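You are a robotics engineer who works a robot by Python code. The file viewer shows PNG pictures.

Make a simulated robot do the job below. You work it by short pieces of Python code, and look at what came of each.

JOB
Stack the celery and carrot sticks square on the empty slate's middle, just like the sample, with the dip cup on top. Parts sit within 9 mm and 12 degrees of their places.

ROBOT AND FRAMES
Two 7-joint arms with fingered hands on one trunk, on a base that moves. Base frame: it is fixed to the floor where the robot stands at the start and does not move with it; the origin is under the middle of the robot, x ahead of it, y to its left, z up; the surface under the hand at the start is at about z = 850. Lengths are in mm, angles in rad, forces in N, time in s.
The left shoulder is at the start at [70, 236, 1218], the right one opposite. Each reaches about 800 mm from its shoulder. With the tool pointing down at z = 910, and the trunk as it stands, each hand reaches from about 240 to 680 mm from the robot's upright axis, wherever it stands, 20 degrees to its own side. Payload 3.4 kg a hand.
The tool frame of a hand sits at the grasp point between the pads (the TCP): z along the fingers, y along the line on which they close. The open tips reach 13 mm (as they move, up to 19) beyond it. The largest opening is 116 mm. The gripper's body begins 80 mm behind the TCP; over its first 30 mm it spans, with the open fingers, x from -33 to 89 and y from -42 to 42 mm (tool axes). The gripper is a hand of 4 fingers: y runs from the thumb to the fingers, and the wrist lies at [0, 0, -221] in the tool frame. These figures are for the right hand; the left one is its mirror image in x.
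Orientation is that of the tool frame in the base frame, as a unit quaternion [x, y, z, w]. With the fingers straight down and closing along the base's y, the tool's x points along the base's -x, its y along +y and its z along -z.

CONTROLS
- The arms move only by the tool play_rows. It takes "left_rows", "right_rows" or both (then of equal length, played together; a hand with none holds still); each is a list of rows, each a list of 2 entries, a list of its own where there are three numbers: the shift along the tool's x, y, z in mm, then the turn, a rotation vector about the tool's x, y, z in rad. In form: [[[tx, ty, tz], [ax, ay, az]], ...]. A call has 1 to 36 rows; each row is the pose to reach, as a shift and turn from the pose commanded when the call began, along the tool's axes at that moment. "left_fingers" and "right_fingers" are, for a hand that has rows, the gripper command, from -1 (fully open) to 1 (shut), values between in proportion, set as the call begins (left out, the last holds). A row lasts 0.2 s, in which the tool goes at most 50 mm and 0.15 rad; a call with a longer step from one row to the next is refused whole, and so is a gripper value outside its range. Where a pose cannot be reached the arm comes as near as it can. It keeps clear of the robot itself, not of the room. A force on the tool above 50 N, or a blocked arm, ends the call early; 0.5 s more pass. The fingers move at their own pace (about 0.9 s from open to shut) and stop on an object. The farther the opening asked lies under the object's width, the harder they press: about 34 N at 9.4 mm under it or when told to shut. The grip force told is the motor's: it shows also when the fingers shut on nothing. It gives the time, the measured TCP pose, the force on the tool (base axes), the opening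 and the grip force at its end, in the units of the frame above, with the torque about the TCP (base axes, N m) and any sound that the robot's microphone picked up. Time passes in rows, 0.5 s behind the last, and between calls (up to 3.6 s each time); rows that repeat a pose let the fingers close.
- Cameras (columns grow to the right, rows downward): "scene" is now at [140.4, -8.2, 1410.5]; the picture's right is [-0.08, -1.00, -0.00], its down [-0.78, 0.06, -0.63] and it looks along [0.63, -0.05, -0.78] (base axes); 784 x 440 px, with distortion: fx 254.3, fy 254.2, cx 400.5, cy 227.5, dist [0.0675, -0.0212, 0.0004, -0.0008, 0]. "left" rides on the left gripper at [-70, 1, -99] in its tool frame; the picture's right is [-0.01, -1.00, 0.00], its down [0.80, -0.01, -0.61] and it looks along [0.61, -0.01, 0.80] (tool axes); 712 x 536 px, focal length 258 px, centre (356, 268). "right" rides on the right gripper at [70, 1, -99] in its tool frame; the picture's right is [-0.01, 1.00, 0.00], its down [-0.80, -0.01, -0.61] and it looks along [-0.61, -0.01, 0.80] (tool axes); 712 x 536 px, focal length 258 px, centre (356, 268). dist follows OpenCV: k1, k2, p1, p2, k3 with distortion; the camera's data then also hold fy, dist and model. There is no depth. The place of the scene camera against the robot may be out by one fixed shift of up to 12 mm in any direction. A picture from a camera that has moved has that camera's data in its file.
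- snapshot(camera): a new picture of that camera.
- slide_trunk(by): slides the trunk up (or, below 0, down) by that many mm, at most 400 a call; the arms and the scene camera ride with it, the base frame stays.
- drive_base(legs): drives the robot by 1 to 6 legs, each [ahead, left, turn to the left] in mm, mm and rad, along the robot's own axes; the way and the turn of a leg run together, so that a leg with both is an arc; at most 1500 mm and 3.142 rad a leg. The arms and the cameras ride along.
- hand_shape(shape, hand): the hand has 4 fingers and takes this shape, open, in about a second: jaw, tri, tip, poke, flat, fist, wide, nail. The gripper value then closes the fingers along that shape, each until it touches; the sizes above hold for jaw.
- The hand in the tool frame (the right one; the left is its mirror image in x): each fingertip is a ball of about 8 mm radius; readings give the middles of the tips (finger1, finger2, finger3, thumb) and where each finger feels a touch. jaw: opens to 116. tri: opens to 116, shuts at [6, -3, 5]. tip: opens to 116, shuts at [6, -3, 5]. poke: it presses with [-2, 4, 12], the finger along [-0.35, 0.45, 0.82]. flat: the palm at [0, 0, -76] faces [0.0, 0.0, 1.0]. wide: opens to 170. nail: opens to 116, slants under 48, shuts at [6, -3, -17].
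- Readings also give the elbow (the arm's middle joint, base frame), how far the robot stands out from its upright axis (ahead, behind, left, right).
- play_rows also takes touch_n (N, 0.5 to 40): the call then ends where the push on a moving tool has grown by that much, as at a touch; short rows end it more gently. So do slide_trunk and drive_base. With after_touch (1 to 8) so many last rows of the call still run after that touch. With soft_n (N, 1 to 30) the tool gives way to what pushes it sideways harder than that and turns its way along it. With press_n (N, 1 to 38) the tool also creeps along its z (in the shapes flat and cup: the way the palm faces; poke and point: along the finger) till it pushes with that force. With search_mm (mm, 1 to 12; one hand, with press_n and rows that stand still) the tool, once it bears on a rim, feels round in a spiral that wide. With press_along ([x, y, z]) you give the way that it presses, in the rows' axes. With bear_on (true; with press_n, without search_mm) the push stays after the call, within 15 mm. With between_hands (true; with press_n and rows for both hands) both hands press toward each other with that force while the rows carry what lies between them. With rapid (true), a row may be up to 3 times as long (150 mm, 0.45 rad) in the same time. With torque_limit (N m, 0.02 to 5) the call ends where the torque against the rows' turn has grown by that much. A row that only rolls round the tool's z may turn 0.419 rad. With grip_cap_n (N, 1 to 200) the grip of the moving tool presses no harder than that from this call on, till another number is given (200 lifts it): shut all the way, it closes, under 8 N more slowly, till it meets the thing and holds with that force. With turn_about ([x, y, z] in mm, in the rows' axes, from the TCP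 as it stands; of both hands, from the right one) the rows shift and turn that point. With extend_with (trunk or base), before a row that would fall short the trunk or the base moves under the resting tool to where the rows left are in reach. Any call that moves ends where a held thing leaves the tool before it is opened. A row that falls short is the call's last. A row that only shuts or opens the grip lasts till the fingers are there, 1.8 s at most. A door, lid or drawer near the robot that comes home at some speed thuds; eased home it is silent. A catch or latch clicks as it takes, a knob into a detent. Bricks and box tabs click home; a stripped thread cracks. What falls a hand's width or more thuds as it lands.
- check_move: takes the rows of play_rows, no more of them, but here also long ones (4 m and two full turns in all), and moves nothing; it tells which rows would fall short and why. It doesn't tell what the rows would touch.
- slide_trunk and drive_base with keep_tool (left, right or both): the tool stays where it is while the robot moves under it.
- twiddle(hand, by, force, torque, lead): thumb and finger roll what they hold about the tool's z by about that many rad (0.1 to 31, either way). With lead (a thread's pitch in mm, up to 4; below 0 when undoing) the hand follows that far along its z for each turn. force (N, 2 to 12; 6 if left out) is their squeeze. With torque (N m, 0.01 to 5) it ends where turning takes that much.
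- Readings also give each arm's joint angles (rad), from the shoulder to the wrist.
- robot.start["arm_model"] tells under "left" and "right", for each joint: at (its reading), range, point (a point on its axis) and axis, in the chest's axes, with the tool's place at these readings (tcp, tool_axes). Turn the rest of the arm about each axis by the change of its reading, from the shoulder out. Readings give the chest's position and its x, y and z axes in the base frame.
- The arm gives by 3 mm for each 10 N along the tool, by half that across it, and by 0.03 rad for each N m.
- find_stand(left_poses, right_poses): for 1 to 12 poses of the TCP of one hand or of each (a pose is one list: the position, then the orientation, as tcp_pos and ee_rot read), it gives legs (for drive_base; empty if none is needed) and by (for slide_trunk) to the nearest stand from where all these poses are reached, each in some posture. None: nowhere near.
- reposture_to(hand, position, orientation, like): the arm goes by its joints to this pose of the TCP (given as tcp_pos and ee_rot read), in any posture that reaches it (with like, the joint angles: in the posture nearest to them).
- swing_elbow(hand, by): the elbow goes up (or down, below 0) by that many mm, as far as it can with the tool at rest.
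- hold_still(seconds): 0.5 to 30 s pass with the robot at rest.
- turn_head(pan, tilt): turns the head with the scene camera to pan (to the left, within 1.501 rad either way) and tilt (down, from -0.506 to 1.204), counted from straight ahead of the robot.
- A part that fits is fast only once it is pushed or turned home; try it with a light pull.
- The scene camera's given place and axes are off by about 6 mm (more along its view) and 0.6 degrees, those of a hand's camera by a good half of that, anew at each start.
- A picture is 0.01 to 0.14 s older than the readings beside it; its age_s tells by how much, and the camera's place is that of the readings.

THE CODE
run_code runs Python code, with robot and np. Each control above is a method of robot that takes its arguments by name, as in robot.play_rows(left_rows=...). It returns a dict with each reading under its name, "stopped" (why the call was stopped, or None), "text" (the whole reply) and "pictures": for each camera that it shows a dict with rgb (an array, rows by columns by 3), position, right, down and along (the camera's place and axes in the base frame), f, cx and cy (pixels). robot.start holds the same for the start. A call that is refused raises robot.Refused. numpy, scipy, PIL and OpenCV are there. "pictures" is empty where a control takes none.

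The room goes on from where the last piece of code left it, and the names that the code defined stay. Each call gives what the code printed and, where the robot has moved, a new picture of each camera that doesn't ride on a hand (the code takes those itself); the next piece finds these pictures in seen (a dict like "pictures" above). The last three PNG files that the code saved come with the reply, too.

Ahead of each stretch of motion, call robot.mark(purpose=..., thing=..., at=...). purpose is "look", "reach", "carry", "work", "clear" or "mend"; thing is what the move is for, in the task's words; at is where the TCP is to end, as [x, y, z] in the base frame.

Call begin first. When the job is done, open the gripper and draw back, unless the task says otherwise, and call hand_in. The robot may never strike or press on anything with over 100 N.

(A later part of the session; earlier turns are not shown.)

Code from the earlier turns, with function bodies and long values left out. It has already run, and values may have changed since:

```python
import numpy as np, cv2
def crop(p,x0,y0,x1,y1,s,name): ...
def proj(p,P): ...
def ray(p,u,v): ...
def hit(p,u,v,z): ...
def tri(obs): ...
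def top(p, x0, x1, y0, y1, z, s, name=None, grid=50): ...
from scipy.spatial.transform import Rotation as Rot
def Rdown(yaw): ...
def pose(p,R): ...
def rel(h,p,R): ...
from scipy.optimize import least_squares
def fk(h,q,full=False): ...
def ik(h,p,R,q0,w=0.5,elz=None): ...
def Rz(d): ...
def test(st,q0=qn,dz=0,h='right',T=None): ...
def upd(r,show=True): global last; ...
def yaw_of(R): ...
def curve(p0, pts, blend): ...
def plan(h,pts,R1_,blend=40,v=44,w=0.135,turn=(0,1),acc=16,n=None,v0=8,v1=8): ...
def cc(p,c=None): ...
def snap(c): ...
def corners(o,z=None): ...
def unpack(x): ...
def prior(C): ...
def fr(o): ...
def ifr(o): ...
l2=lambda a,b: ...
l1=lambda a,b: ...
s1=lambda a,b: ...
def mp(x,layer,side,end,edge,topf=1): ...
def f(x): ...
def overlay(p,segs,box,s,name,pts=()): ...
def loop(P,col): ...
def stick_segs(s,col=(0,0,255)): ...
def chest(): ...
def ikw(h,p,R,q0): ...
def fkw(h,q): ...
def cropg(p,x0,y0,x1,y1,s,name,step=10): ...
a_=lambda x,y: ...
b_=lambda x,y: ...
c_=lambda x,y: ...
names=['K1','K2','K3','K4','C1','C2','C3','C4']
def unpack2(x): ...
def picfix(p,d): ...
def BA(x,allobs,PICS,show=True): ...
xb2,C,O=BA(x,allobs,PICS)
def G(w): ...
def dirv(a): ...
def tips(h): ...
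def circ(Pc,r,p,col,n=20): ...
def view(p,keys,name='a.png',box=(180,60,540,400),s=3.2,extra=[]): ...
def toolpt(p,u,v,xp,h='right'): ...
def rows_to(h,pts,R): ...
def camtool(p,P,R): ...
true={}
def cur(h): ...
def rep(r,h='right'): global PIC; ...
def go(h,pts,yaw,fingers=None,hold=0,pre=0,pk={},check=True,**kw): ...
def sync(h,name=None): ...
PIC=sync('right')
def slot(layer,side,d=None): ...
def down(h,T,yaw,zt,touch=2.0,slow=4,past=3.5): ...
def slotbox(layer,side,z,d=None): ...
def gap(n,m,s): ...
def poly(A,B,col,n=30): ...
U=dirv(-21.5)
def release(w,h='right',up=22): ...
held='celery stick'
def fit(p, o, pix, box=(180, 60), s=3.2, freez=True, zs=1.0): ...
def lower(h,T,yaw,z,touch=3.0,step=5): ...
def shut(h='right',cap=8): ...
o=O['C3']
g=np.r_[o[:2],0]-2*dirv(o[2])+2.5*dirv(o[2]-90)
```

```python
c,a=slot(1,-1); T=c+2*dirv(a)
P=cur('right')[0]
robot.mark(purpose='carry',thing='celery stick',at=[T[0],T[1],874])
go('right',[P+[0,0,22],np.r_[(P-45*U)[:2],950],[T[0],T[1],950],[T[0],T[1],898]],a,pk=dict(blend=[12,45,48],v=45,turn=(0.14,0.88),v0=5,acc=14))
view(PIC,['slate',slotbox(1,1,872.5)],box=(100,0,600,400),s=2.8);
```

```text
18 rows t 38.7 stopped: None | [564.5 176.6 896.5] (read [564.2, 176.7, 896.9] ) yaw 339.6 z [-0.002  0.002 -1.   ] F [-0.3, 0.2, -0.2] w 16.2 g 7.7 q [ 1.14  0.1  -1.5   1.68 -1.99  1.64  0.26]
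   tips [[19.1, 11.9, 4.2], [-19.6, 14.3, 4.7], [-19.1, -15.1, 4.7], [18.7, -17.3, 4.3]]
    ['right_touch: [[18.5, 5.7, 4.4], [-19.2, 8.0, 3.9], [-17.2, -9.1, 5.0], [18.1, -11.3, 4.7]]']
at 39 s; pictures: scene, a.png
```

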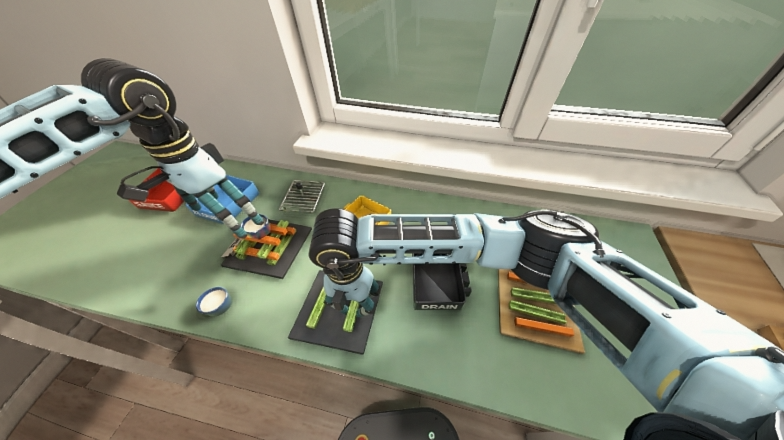

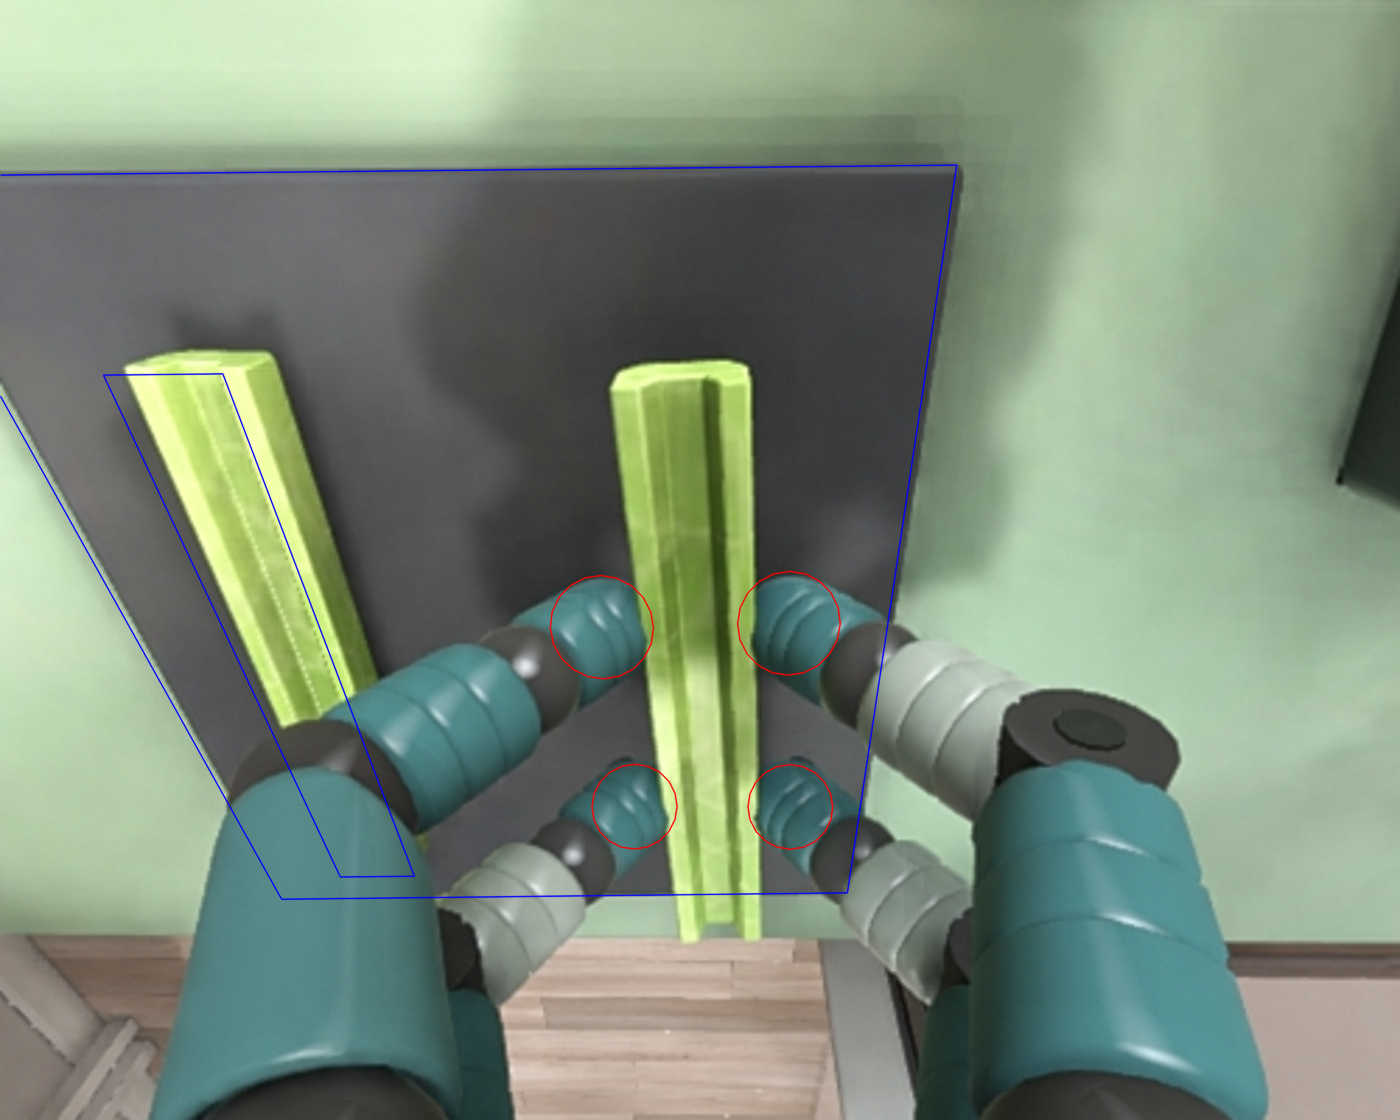

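```python
def tcp_for(ho,c,a,corr=(0,0)):
    # ho: held stick's pose now; returns TCP xy and yaw that put it at (c,a)
    P,R=cur('right'); da=(a-ho[2]+90)%180-90
    off=Rz(da)@np.r_[P[:2]-ho[:2],0]
    return c+off+np.r_[corr,0], yaw_of(R)+da
P,R=cur('right')
ho=fit(PIC,[P[0],P[1],a,109.5,18.1,P[2]-2],{0:(611,390),1:(752,381),2:(762,939),3:(681,943)},box=(100,0),s=2.8)
sl=fit(PIC,O['slate'],{1:(961,170),2:(850,893)},box=(100,0),s=2.8,freez=False)
T,yw=tcp_for(ho,c,a,corr=(sl[:2]-O['slate'][:2])*0.5); print(T,yw)
r=down('right',T,yw,872.5)
view(PIC,['slate',slotbox(1,1,872),slotbox(1,-1,872)],box=(100,0,600,400),s=2.8);
```

```text
fit [563.783 178.112 -17.916 109.5    18.1   894.574] shift [-0.691  1.55   2.388  0.026] res [-0.6 -0.1  0.6  0.2  0.4 -0.  -0.4 -0.3  0. ]
fit [575.328 216.973 -20.281 157.994 157.994 858.225] shift [-0.787 -0.51   0.023 -0.   ] res [-0.  -0.1  0.   0.4 -0. ]
[562.468 178.136   0.   ] 337.21895032300625
t 41.3 stopped: stopped in row 10 (right hand): the force on the tool changed by as much as was asked; the commanded pose now lies on the row's line, as far along as the tool got | [564.  181.2 873.7] (read [564.6, 180.8, 874.8] ) yaw 337.5 z [ 0.004  0.    -1.   ] F [-0.8, -0.3, -0.7] w 16.9 g 7.7 q [ 1.11  0.09 -1.53  1.65 -2.03  1.6   0.3 ]
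   tips [[19.1, 11.9, 4.2], [-19.6, 14.3, 4.7], [-19.1, -14.9, 3.6], [18.7, -17.3, 4.3]]
    ['right_touch: [[18.2, 6.4, 3.7], [-19.3, 7.9, 4.9], [-17.5, -8.2, 4.4], [19.7, -10.5, 4.0]]']
at 41 s; pictures: scene, a.png
```

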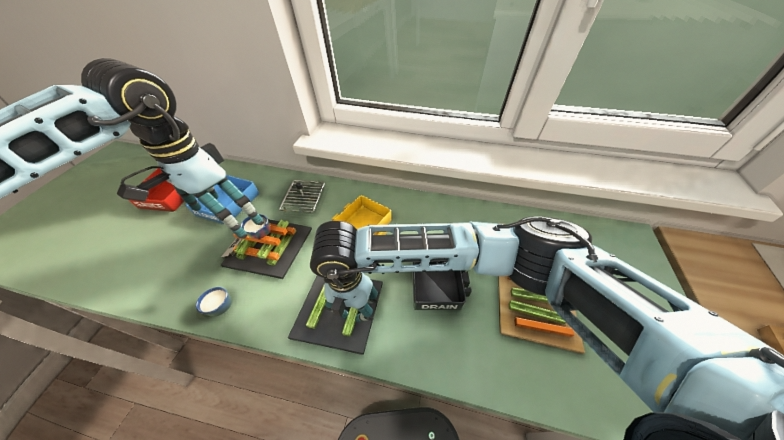

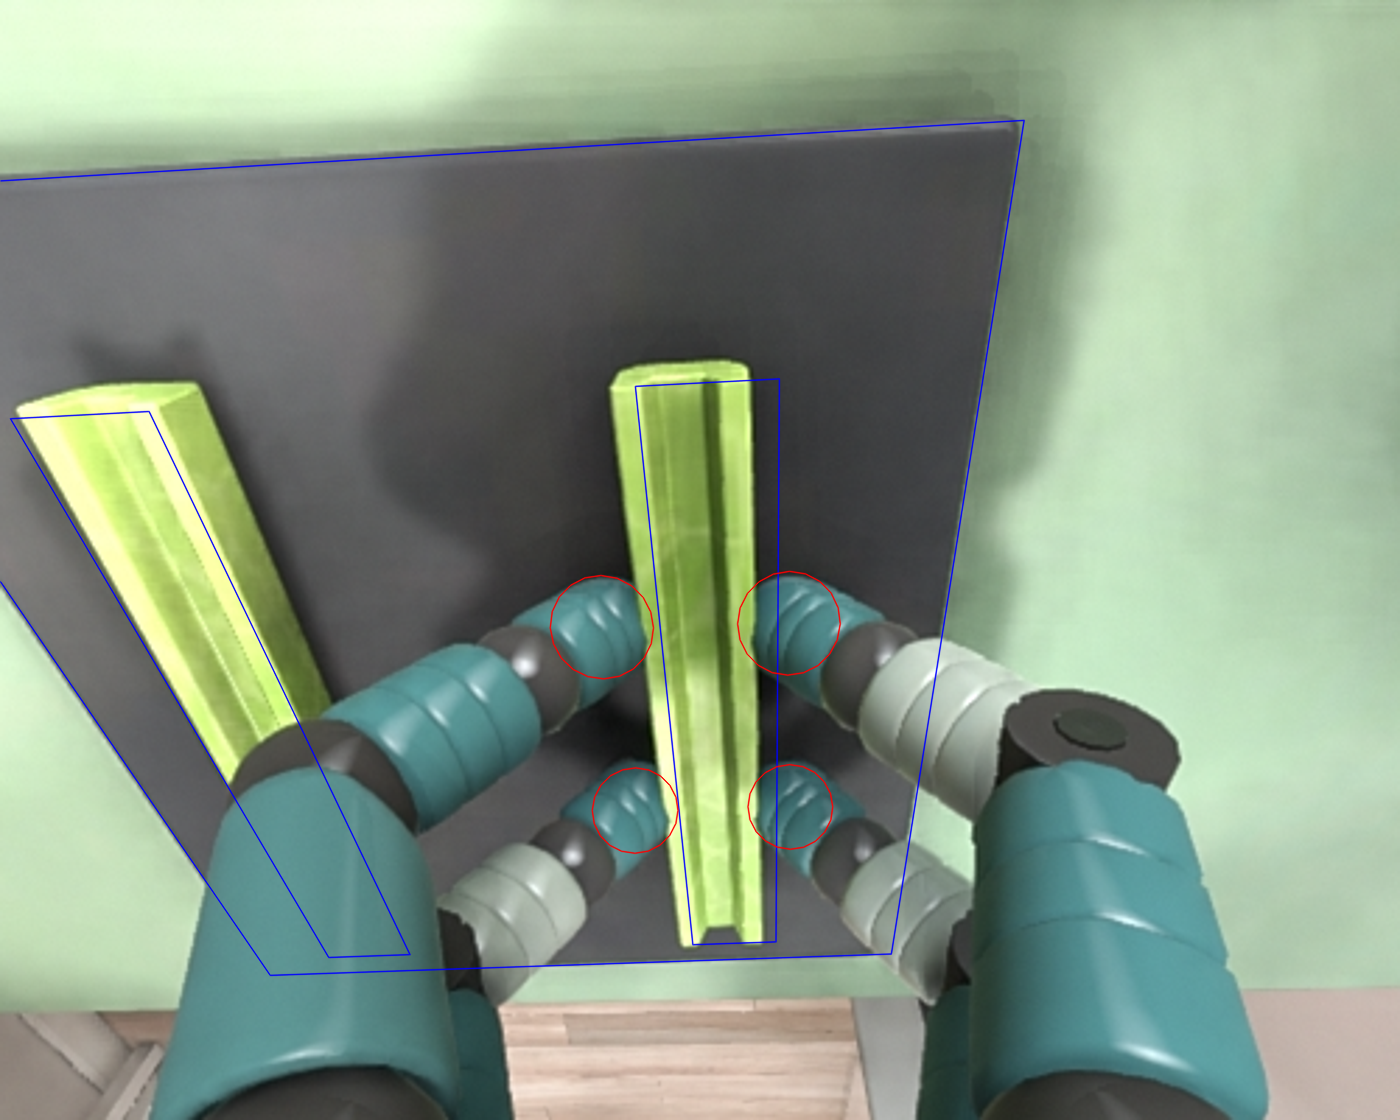

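```python
cmd={}
_play=lambda **k: robot.play_rows(**k)
def base(h):
    P,R=cur(h); return (cmd[h] if h in cmd else P),R
def rel(h,p,R):
    p0,R0_=base(h)
    return [list(map(float,R0_.T@(np.array(p,float)-p0))), list(map(float,Rot.from_matrix(R0_.T@R).as_rotvec()))]
def play(h,rows,fingers=None,**kw):
    p0,R0_=base(h); a={h+'_rows':rows}
    if fingers is not None: a[h+'_fingers']=fingers
    r=rep(robot.play_rows(**a,**kw),h); P=cur(h)[0]
    pred=p0+R0_@np.array(rows[-1][0])
    if r['stopped']: cmd[h]=P.copy()
    else: cmd[h]=pred+0.45*(P-pred); print('   off cmd',(P-pred).round(1))
    return r
def go(h,pts,yaw,fingers=None,hold=0,pre=0,pk={},check=True,**kw):
    R=Rdown(yaw) if np.isscalar(yaw) else yaw
    keep=true.get(h); true[h]=base(h)
    rows,way=plan(h,pts,R,**pk); rows=[[[0,0,0],[0,0,0]]]*pre+rows+[rows[-1]]*hold
    if keep is None: del true[h]
    else: true[h]=keep
    if check:
        c=robot.check_move(**{h+'_rows':rows})['text']
        if not c.startswith('every'): raise RuntimeError(c)
    print(len(rows),'rows',end=' ')
    return play(h,rows,fingers,**kw)
def lower(h,T,yaw,z,touch=3.0,step=5):
    P,R0_=base(h); R=Rdown(yaw); rv=Rot.from_matrix(R0_.T@R).as_rotvec(); n=max(2,int(np.ceil((P[2]-z-2)/step))); rows=[]
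    for i in range(1,n+1):
        f=min(1,i/max(1,np.floor(0.45*n))); p=np.r_[P[:2]+(np.array(T[:2])-P[:2])*f, P[2]+(z+2-P[2])*i/n]
        rows.append(rel(h,p,R0_@Rot.from_rotvec(rv*f).as_matrix()))
    rows.append(rel(h,[T[0],T[1],z],R))
    return play(h,rows,touch_n=touch)
def down(h,T,yaw,zt,touch=2.0,slow=4,past=4):
    P,R0_=base(h); R=Rdown(yaw) if np.isscalar(yaw) else yaw
    z0=P[2]; n=max(1,int(np.ceil((z0-zt-slow)/5)))
    rv=Rot.from_matrix(R0_.T@R).as_rotvec(); rows=[]
    for i in range(1,n+1):
        f=min(1,i/max(1,0.6*n)); p=np.r_[P[:2]+(np.array(T[:2])-P[:2])*f, z0+(zt+slow-z0)*i/n]
        rows.append(rel(h,p,R0_@Rot.from_rotvec(rv*f).as_matrix()))
    for z in np.arange(zt+slow-1.25,zt-past-0.01,-1.25): rows.append(rel(h,[T[0],T[1],z],R))
    return play(h,rows,touch_n=touch)
Z0=[[[0,0,0],[0,0,0]]]
def shut(h='right',cap=8): return play(h,Z0,1,grip_cap_n=cap)
def release(w,h='right',up=22):
    P,R=cur(h)
    robot.mark(purpose='clear',thing=held,at=[P[0],P[1],P[2]+up])
    return play(h,Z0,G(w))
release(27)
view(PIC,['slate',slotbox(1,1,872),slotbox(1,-1,872)],box=(100,0,600,400),s=2,name='b.png');
P=cur('right')[0]
o=O['K4']; g=np.r_[o[:2],0]
held='carrot stick'
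robot.mark(purpose='reach',thing=held,at=[g[0],g[1],874])
go('right',[[P[0],P[1],945],g+[0,0,945],g+[0,0,896]],o[2]+180,pk=dict(blend=[45,42],v=45,turn=(0.1,0.88),v1=5,acc=14))
view(PIC,['K4','K3']);
```

```text
t 42.4 stopped: None | [562.5 179.2 872.7] (read [562.3, 179.9, 872.7] ) yaw 337.4 z [ 0.004 -0.001 -1.   ] F [-0.1, 0.5, 0.6] w 24.0 g 0.1 q [ 1.11  0.09 -1.53  1.65 -2.04  1.6   0.3 ]
   tips [[18.5, 16.7, 4.2], [-19.1, 17.7, 3.5], [-18.3, -19.1, 4.2], [19.1, -19.4, 4.0]]
    ['right_touch: [[14.6, 17.5, 14.1], [-23.1, 19.9, 14.5], -, -]']
   off cmd [-1.4 -2.  -1. ]
17 rows t 47.2 stopped: None | [ 674.7 -275.4  896.7] (read [675.1, -274.0, 896.9] ) yaw 246.9 z [-0.002  0.    -1.   ] F [0.2, 0.3, -0.9] w 28.1 g 0.1 q [ 1.    1.07 -1.12  1.52 -1.83  1.5   0.73]
   tips [[19.5, 21.3, 5.8], [-18.5, 20.5, 4.3], [-19.8, -21.1, 4.2], [19.2, -21.1, 4.7]]
   off cmd [-1.1 -0.9  0.7]
at 47 s; pictures: scene, b.png, a.png
```

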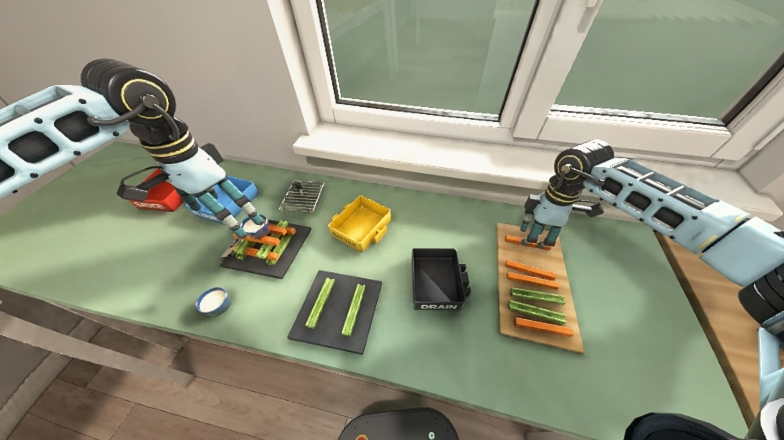

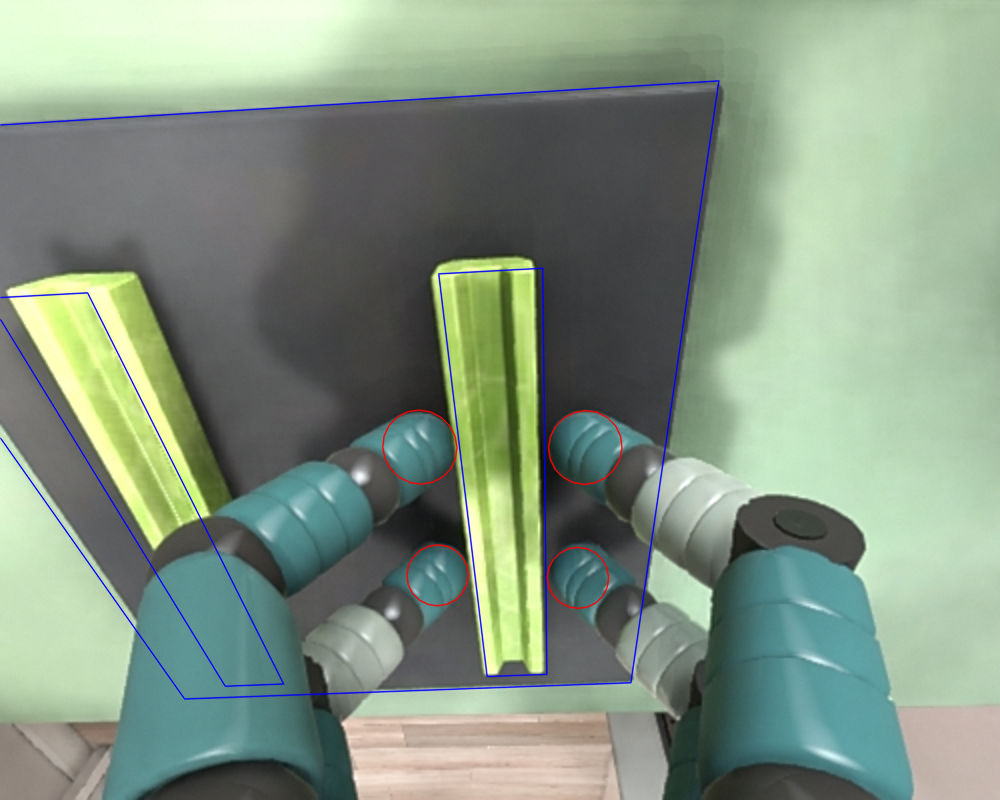

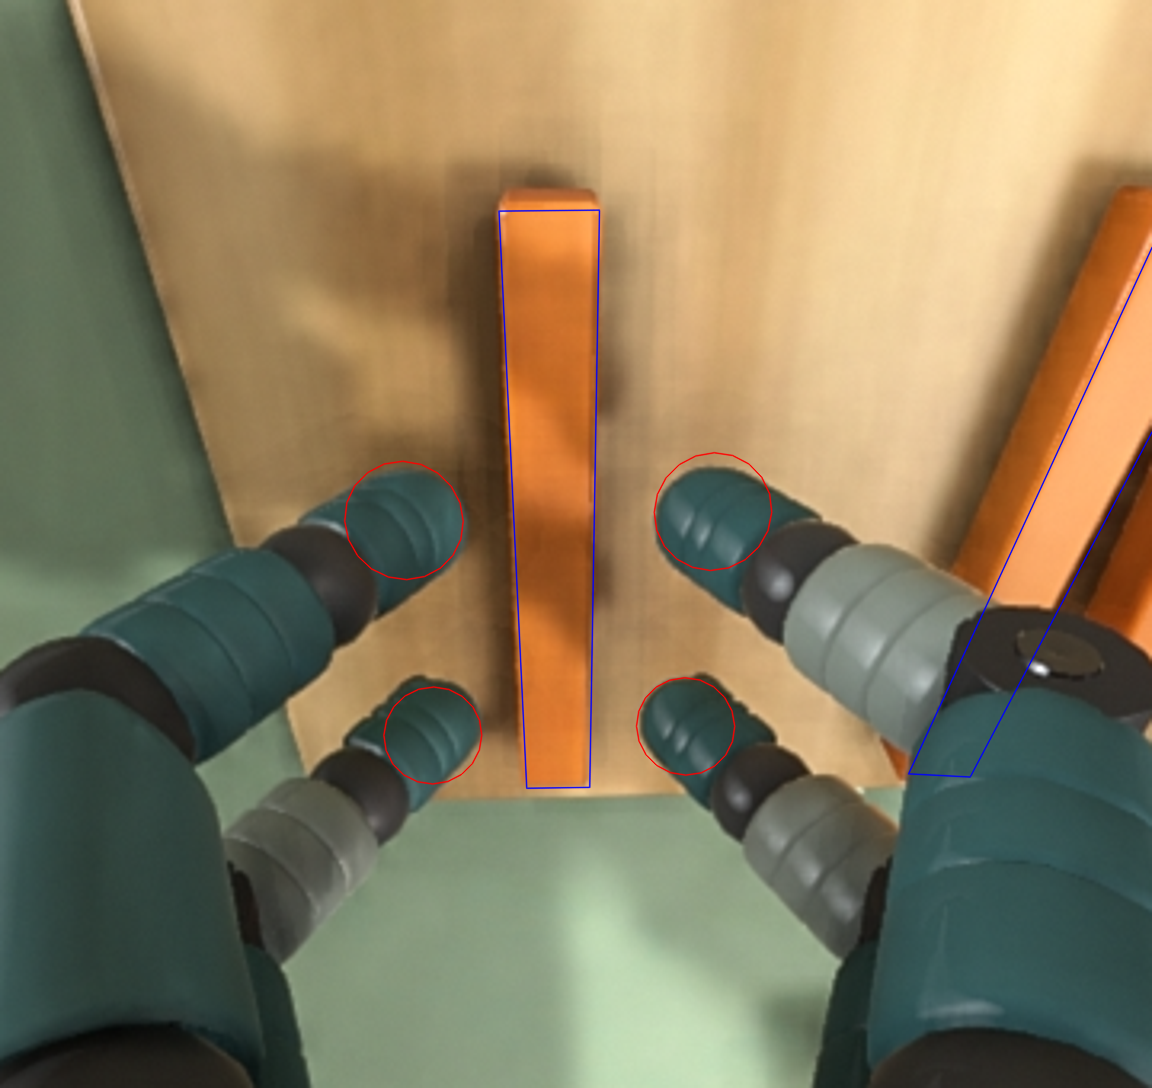

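```python
r=lower('right',g,o[2]+180,873.3)
shut(); view(PIC,['K4','K3']);
```

```text
t 48.9 stopped: None | [ 675.3 -275.2  873.9] (read [675.6, -274.3, 874.0] ) yaw 246.9 z [-0.004  0.001 -1.   ] F [-0.3, 0.0, 0.6] w 28.1 g 0.0 q [ 0.97  1.05 -1.14  1.48 -1.84  1.45  0.72]
   tips [[19.5, 21.3, 5.8], [-18.5, 20.5, 4.3], [-19.8, -21.1, 4.2], [19.2, -21.1, 4.7]]
   off cmd [-0.5 -0.7  0.6]
t 50.3 stopped: None | [ 675.3 -275.3  873.8] (read [675.6, -274.3, 873.9] ) yaw 246.9 z [-0.004  0.001 -1.   ] F [0.2, 0.2, 0.0] w 11.9 g 8.2 q [ 0.97  1.05 -1.14  1.48 -1.84  1.45  0.72]
   tips [[19.4, 12.0, 4.1], [-18.3, 12.7, 3.7], [-18.2, -12.1, 4.6], [18.5, -12.9, 4.1]]
    ['right_touch: [[19.2, 6.3, 3.9], [-19.3, 5.9, 4.2], [-18.6, -6.3, 3.7], [19.7, -7.4, 4.0]]']
   off cmd [-0.3 -0.5  0.3]
at 50 s; pictures: scene, a.png
```

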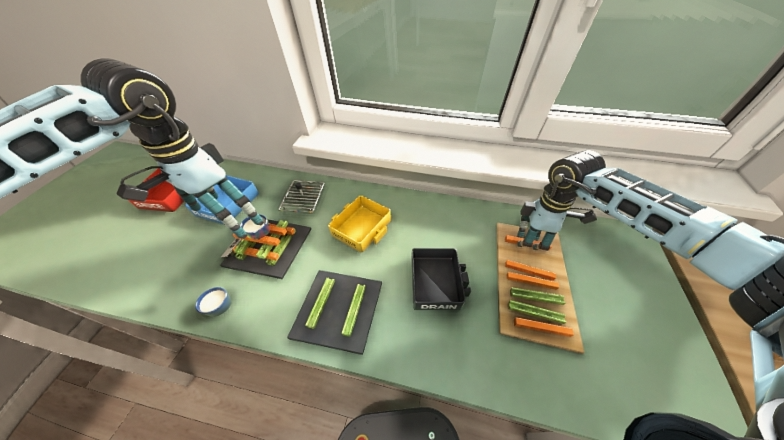

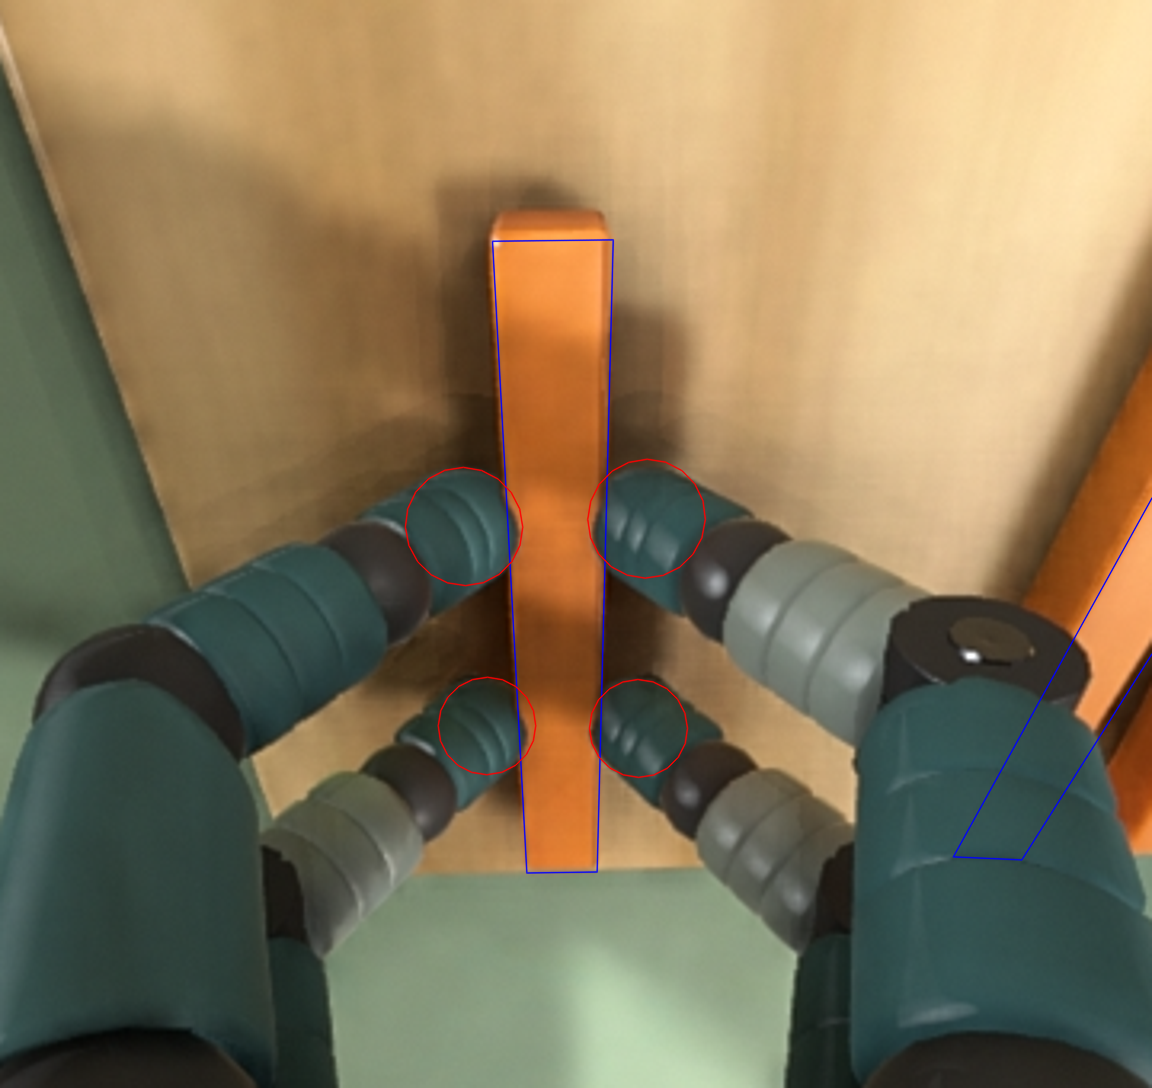

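```python
c,a=slot(2,1); T=c.copy()
P=cur('right')[0]
robot.mark(purpose='carry',thing=held,at=[T[0],T[1],887])
go('right',[[P[0],P[1],950],[T[0],T[1],950],[T[0],T[1],908]],a,pk=dict(blend=[52,38],v=45,turn=(0.1,0.88),v0=5,v1=5,acc=14))
view(PIC,['slate',slotbox(1,1,872),slotbox(1,-1,872)],box=(160,0,660,400),s=2.8);
```

```text
16 rows t 54.8 stopped: None | [613.8 203.6 906.3] (read [614.1, 204.3, 906.4] ) yaw 249.8 z [ 0.007 -0.004 -1.   ] F [-0.1, 0.1, -0.7] w 11.8 g 8.2 q [ 1.12 -0.05 -1.39  1.4  -2.06  1.68  1.66]
   tips [[19.4, 12.0, 4.1], [-18.3, 12.7, 3.7], [-18.2, -12.1, 4.6], [18.5, -12.9, 4.1]]
    ['right_touch: [[18.6, 5.9, 4.3], [-18.7, 5.8, 3.6], [-18.9, -7.2, 4.3], [19.4, -7.2, 3.9]]']
   off cmd [ 0.2 -0.  -1.7]
at 55 s; pictures: scene, a.png
```

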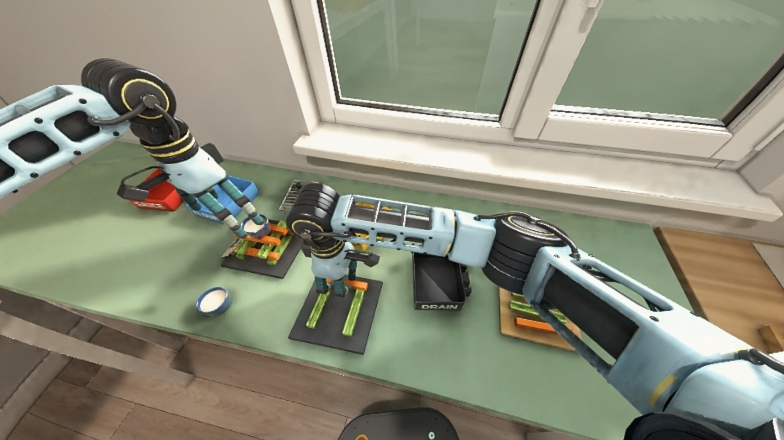

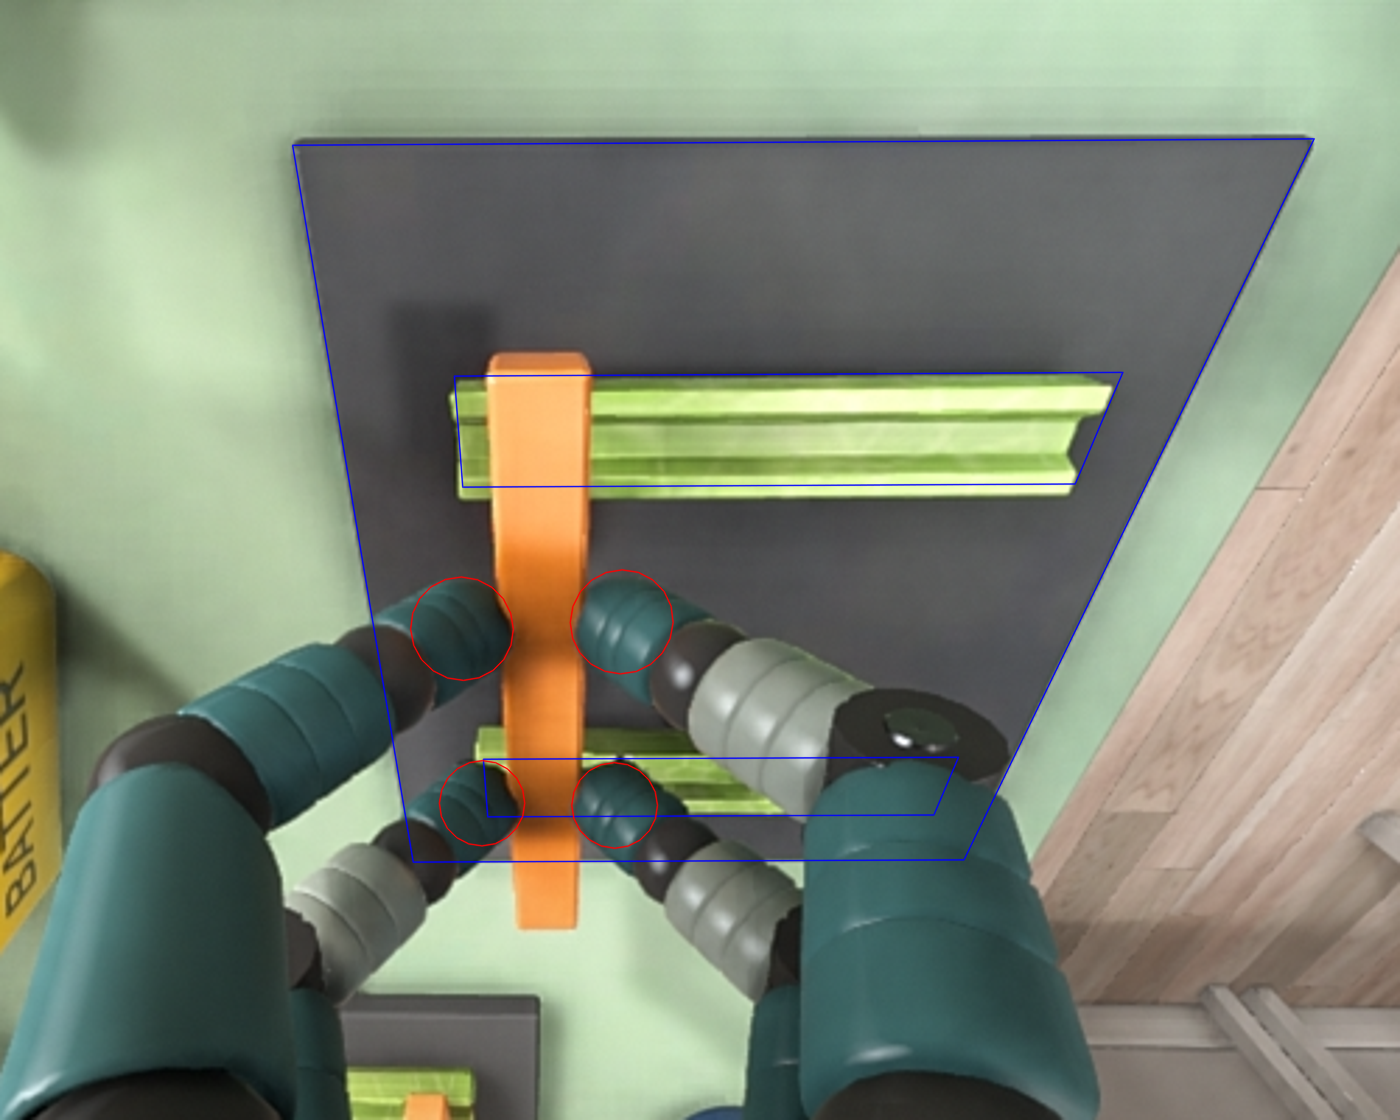

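```python
BX=dict(box=(160,0),s=2.8)
P,R=cur('right')
ho=fit(PIC,[P[0],P[1],a,109.5,13.5,P[2]-4],{0:(487,376),1:(592,376),2:(578,929),3:(517,930)},**BX)
T,yw=tcp_for(ho,c,a); print(T,yw)
r=down('right',T,yw,886.5)
view(PIC,['slate',slotbox(2,1,885)],box=(160,0,660,400),s=2.8);
```

```text
fit [614.304 204.126 249.887 109.5    13.5   901.574] shift [ 0.464  0.534  0.19  -0.754] res [-0.1  0.2  0.1 -0.2  0.1  0.2 -0.1 -0.  -0.4]
[613.164 203.071   0.   ] 249.61823738688412
t 56.5 stopped: stopped in row 6 (right hand): the force on the tool changed by as much as was asked; the commanded pose now lies on the row's line, as far along as the tool got | [612.  203.  889.9] (read [612.3, 204.2, 890.1] ) yaw 249.4 z [-0.004 -0.003 -1.   ] F [0.3, 0.8, -0.5] w 11.8 g 8.0 q [ 1.1  -0.05 -1.41  1.38 -2.07  1.65  1.66]
   tips [[19.4, 12.0, 4.1], [-18.3, 12.7, 3.7], [-18.2, -12.1, 4.6], [18.5, -12.9, 4.1]]
    ['right_touch: [[18.5, 5.9, 4.2], [-18.9, 6.0, 4.5], [-19.3, -6.8, 4.4], [18.5, -7.1, 3.8]]']
at 57 s; pictures: scene, a.png
```

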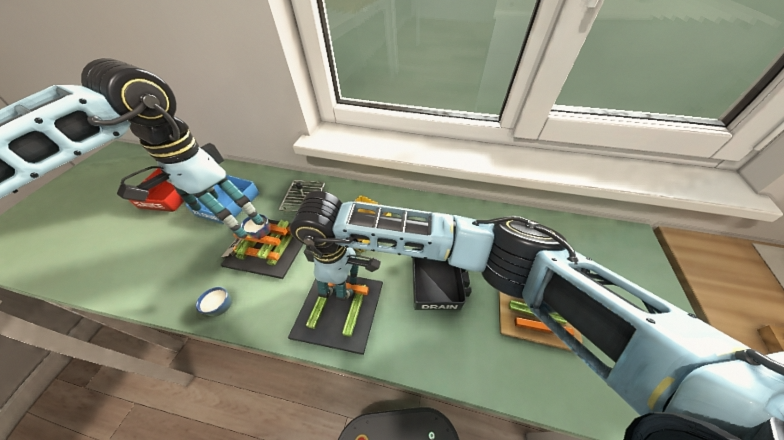

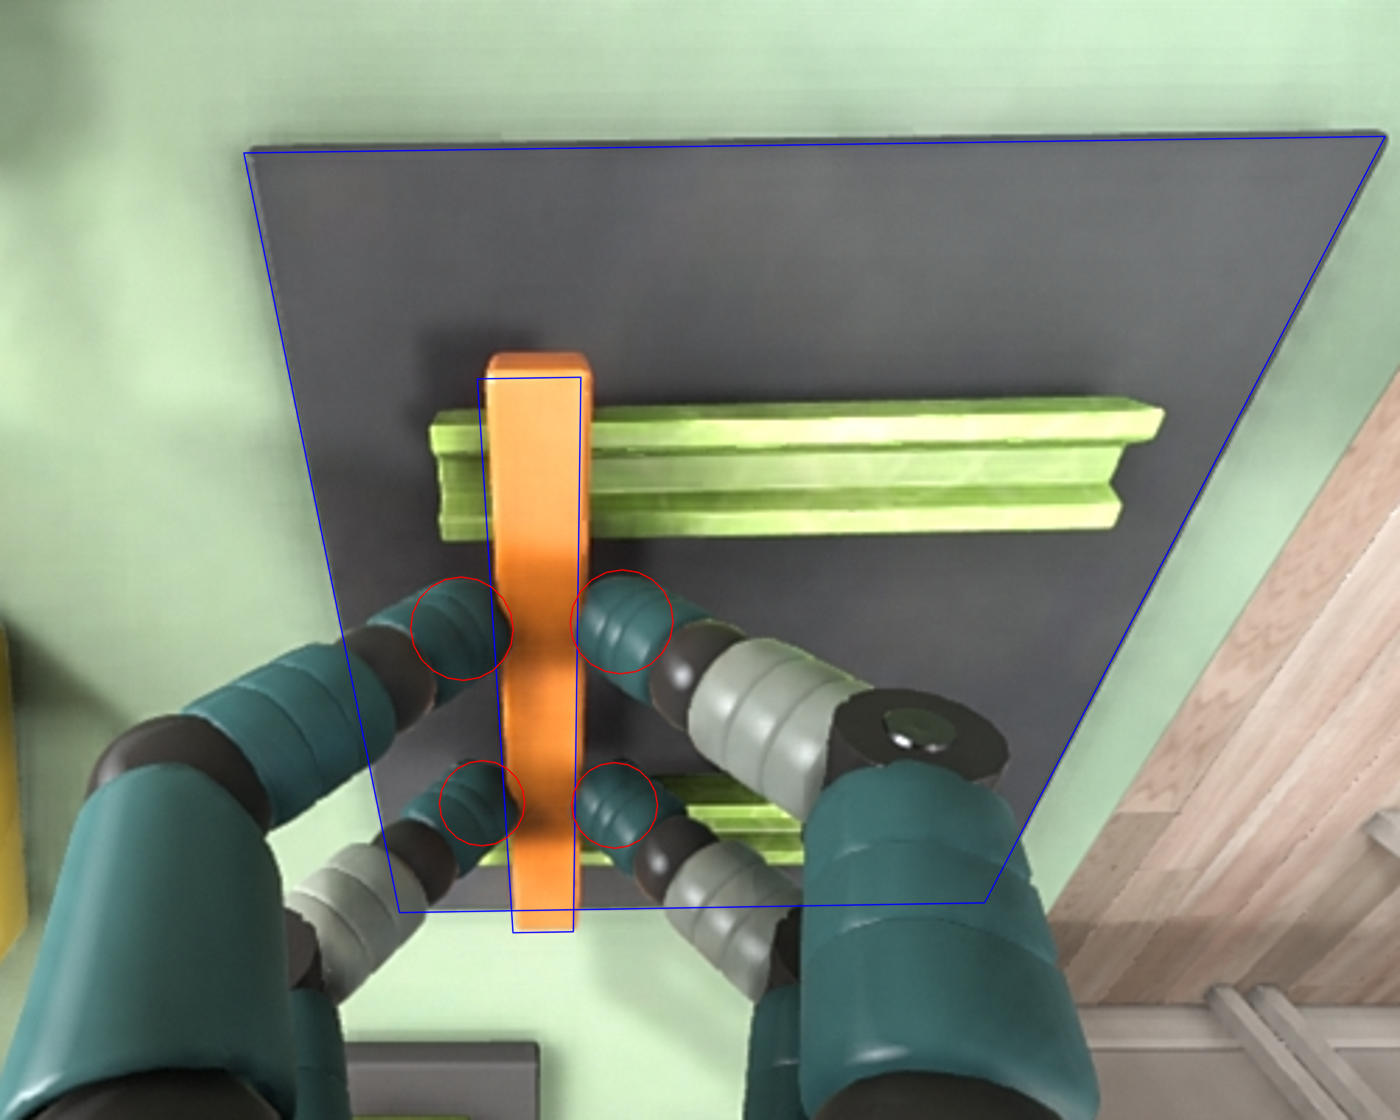

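```python
release(21)
view(PIC,['slate',slotbox(2,1,885)],box=(160,0,660,400),s=2,name='b.png');
def gapline(t,n,s):
    # point on the middle line of the gap between target t and neighbour n, s along the target; e points to the target's free side
    a,b=O[t],O[n]; am=(a[2]+b[2])/2; e=dirv(am+90)
    if e[:2]@(a[:2]-b[:2])<0: e=-e
    p=np.r_[a[:2],0]+s*dirv(a[2]); return p-e*(a[4]/2+gap(t,n,s)/2),e,am
P=cur('right')[0]
m,e,am=gapline('K3','K2',8); g=m+e*18.7
robot.mark(purpose='reach',thing=held,at=[g[0],g[1],874])
go('right',[[P[0],P[1],945],g+[0,0,945],g+[0,0,896]],am+180,pk=dict(blend=[38,42],v=45,turn=(0.1,0.88),v0=5,v1=5,acc=14))
view(PIC,['K2','K3','C2','C1','K1'],box=(250,40,712,400),s=3);
```

```text
t 57.9 stopped: None | [611.9 203.  890.1] (read [612.3, 204.2, 890.3] ) yaw 249.4 z [-0.004 -0.003 -1.   ] F [0.4, 0.2, 0.3] w 20.6 g 0.0 q [ 1.1  -0.05 -1.41  1.38 -2.07  1.65  1.66]
   tips [[19.0, 17.7, 5.5], [-19.7, 18.1, 4.6], [-18.9, -18.3, 4.1], [19.2, -18.1, 5.4]]
   off cmd [-0.   0.   0.2]
14 rows t 61.9 stopped: None | [ 606.9 -237.6  894.7] (read [606.6, -236.1, 896.1] ) yaw 244.9 z [-0.003  0.002 -1.   ] F [0.4, -0.1, -0.6] w 20.2 g 0.0 q [ 0.95  1.27 -1.19  1.89 -1.8   1.42  0.97]
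   tips [[19.0, 17.7, 5.5], [-19.7, 18.1, 4.6], [-19.3, -18.3, 3.9], [19.2, -18.1, 5.4]]
   off cmd [ 3.6 -0.1 -1.3]
at 62 s; pictures: scene, b.png, a.png
```

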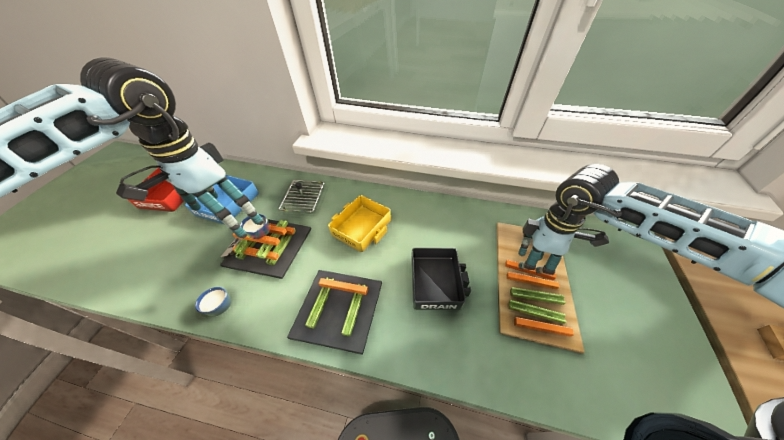

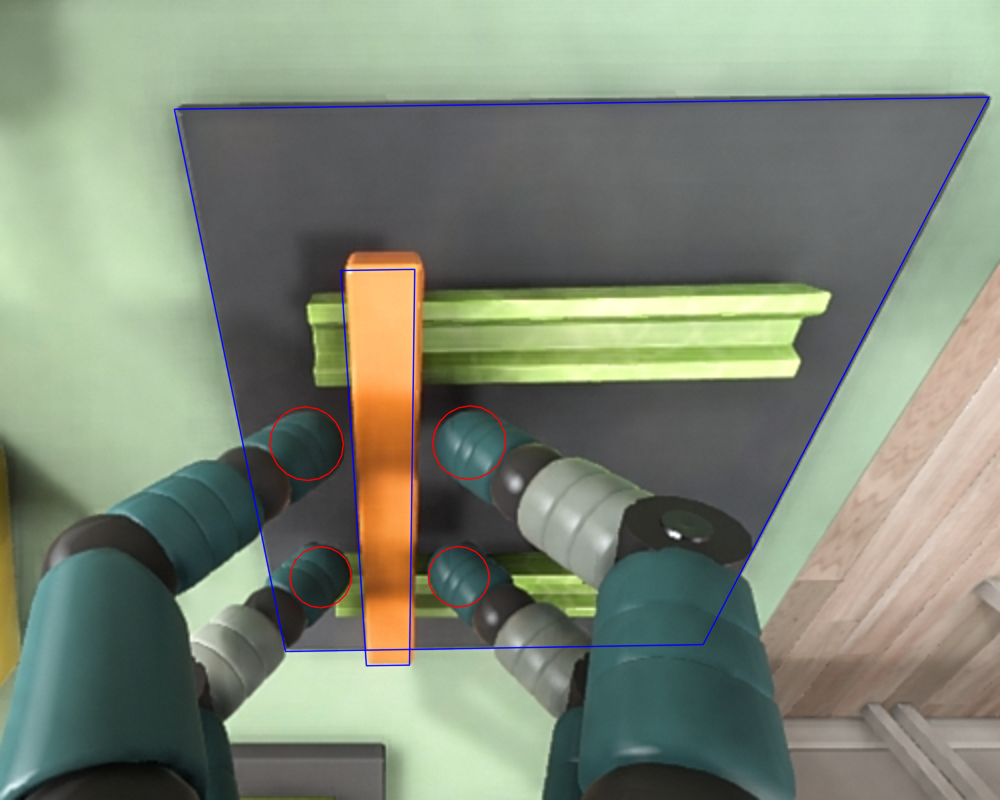

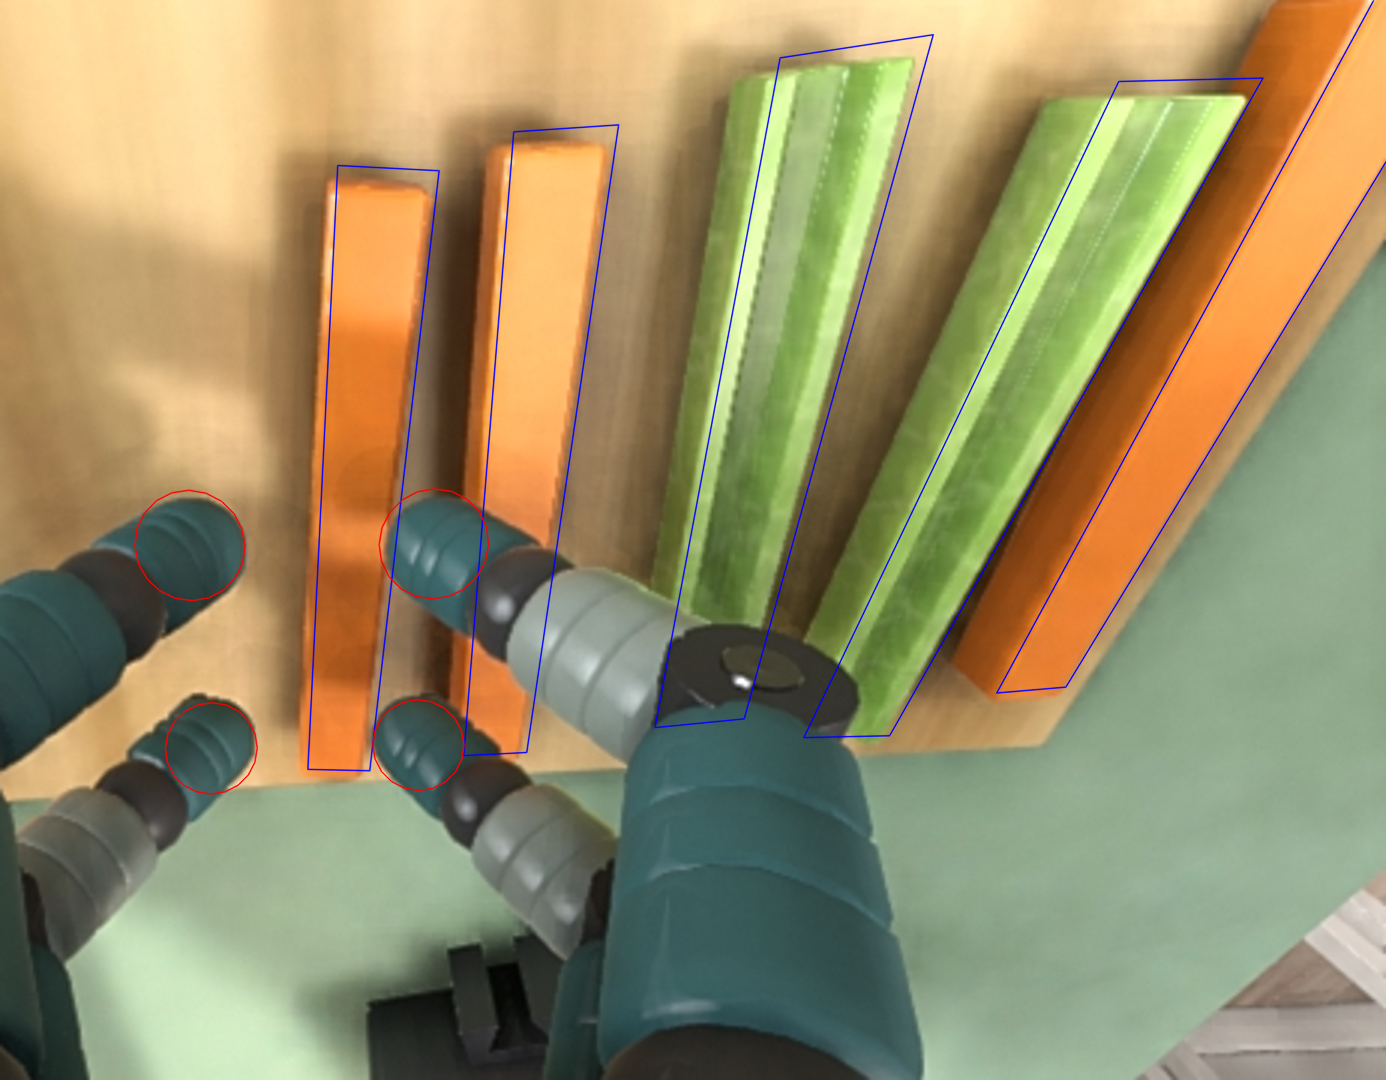

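```python
B3=dict(box=(250,40),s=3)
old={k:O[k].copy() for k in names}
O['K3']=fit(PIC,O['K3'],{2:(328,189),3:(430,193),1:(301,776),0:(362,777)},**B3)
O['K2']=fit(PIC,O['K2'],{2:(501,151),3:(605,146),0:(519,758)},**B3)
sh=((O['K3']-old['K3'])+(O['K2']-old['K2']))[:2]/2; print(sh)
for k in ('C1','C2','K1'): O[k][:2]+=sh
m,e,am=gapline('K3','K2',8); g=m+e*17.9; print(g,cur('right')[0],base('right')[0],[round(gap('K3','K2',s),1) for s in (-11,27)])
r=down('right',g,am+180,879.5,touch=1.8,slow=3,past=3.5)
view(PIC,['K2','K3'],box=(250,40,560,400),s=3.5);
```

```text
fit [ 598.158 -241.08    61.75   109.539   13.502  868.974] shift [ 2.297  1.759 -0.225 -0.547] res [ 0.4 -0.3 -0.4  0.2  0.   0.   0.   0.2 -0.3]
fit [ 570.605 -233.168   67.592  109.539   13.502  869.028] shift [ 2.036  1.42  -0.043 -0.493] res [ 0.2  0.3 -0.1 -0.3 -0.1  0.2 -0.2]
[2.167 1.589]
[ 604.881 -235.423    0.   ] [ 606.949 -237.594  894.722] [ 604.966 -237.559  895.425] [np.float64(13.9), np.float64(17.7)]
t 63.9 stopped: None | [ 605.3 -235.2  876.2] (read [606.3, -234.6, 875.2] ) yaw 245.0 z [-0.001  0.004 -1.   ] F [-0.1, 0.5, 0.0] w 20.3 g 0.0 q [ 0.92  1.25 -1.21  1.87 -1.83  1.38  0.98]
   tips [[19.0, 17.7, 5.5], [-19.7, 18.1, 4.6], [-19.3, -18.3, 3.9], [19.2, -18.1, 5.4]]
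   off cmd [ 0.5  0.2 -0.1]
at 64 s; pictures: scene, a.png
```

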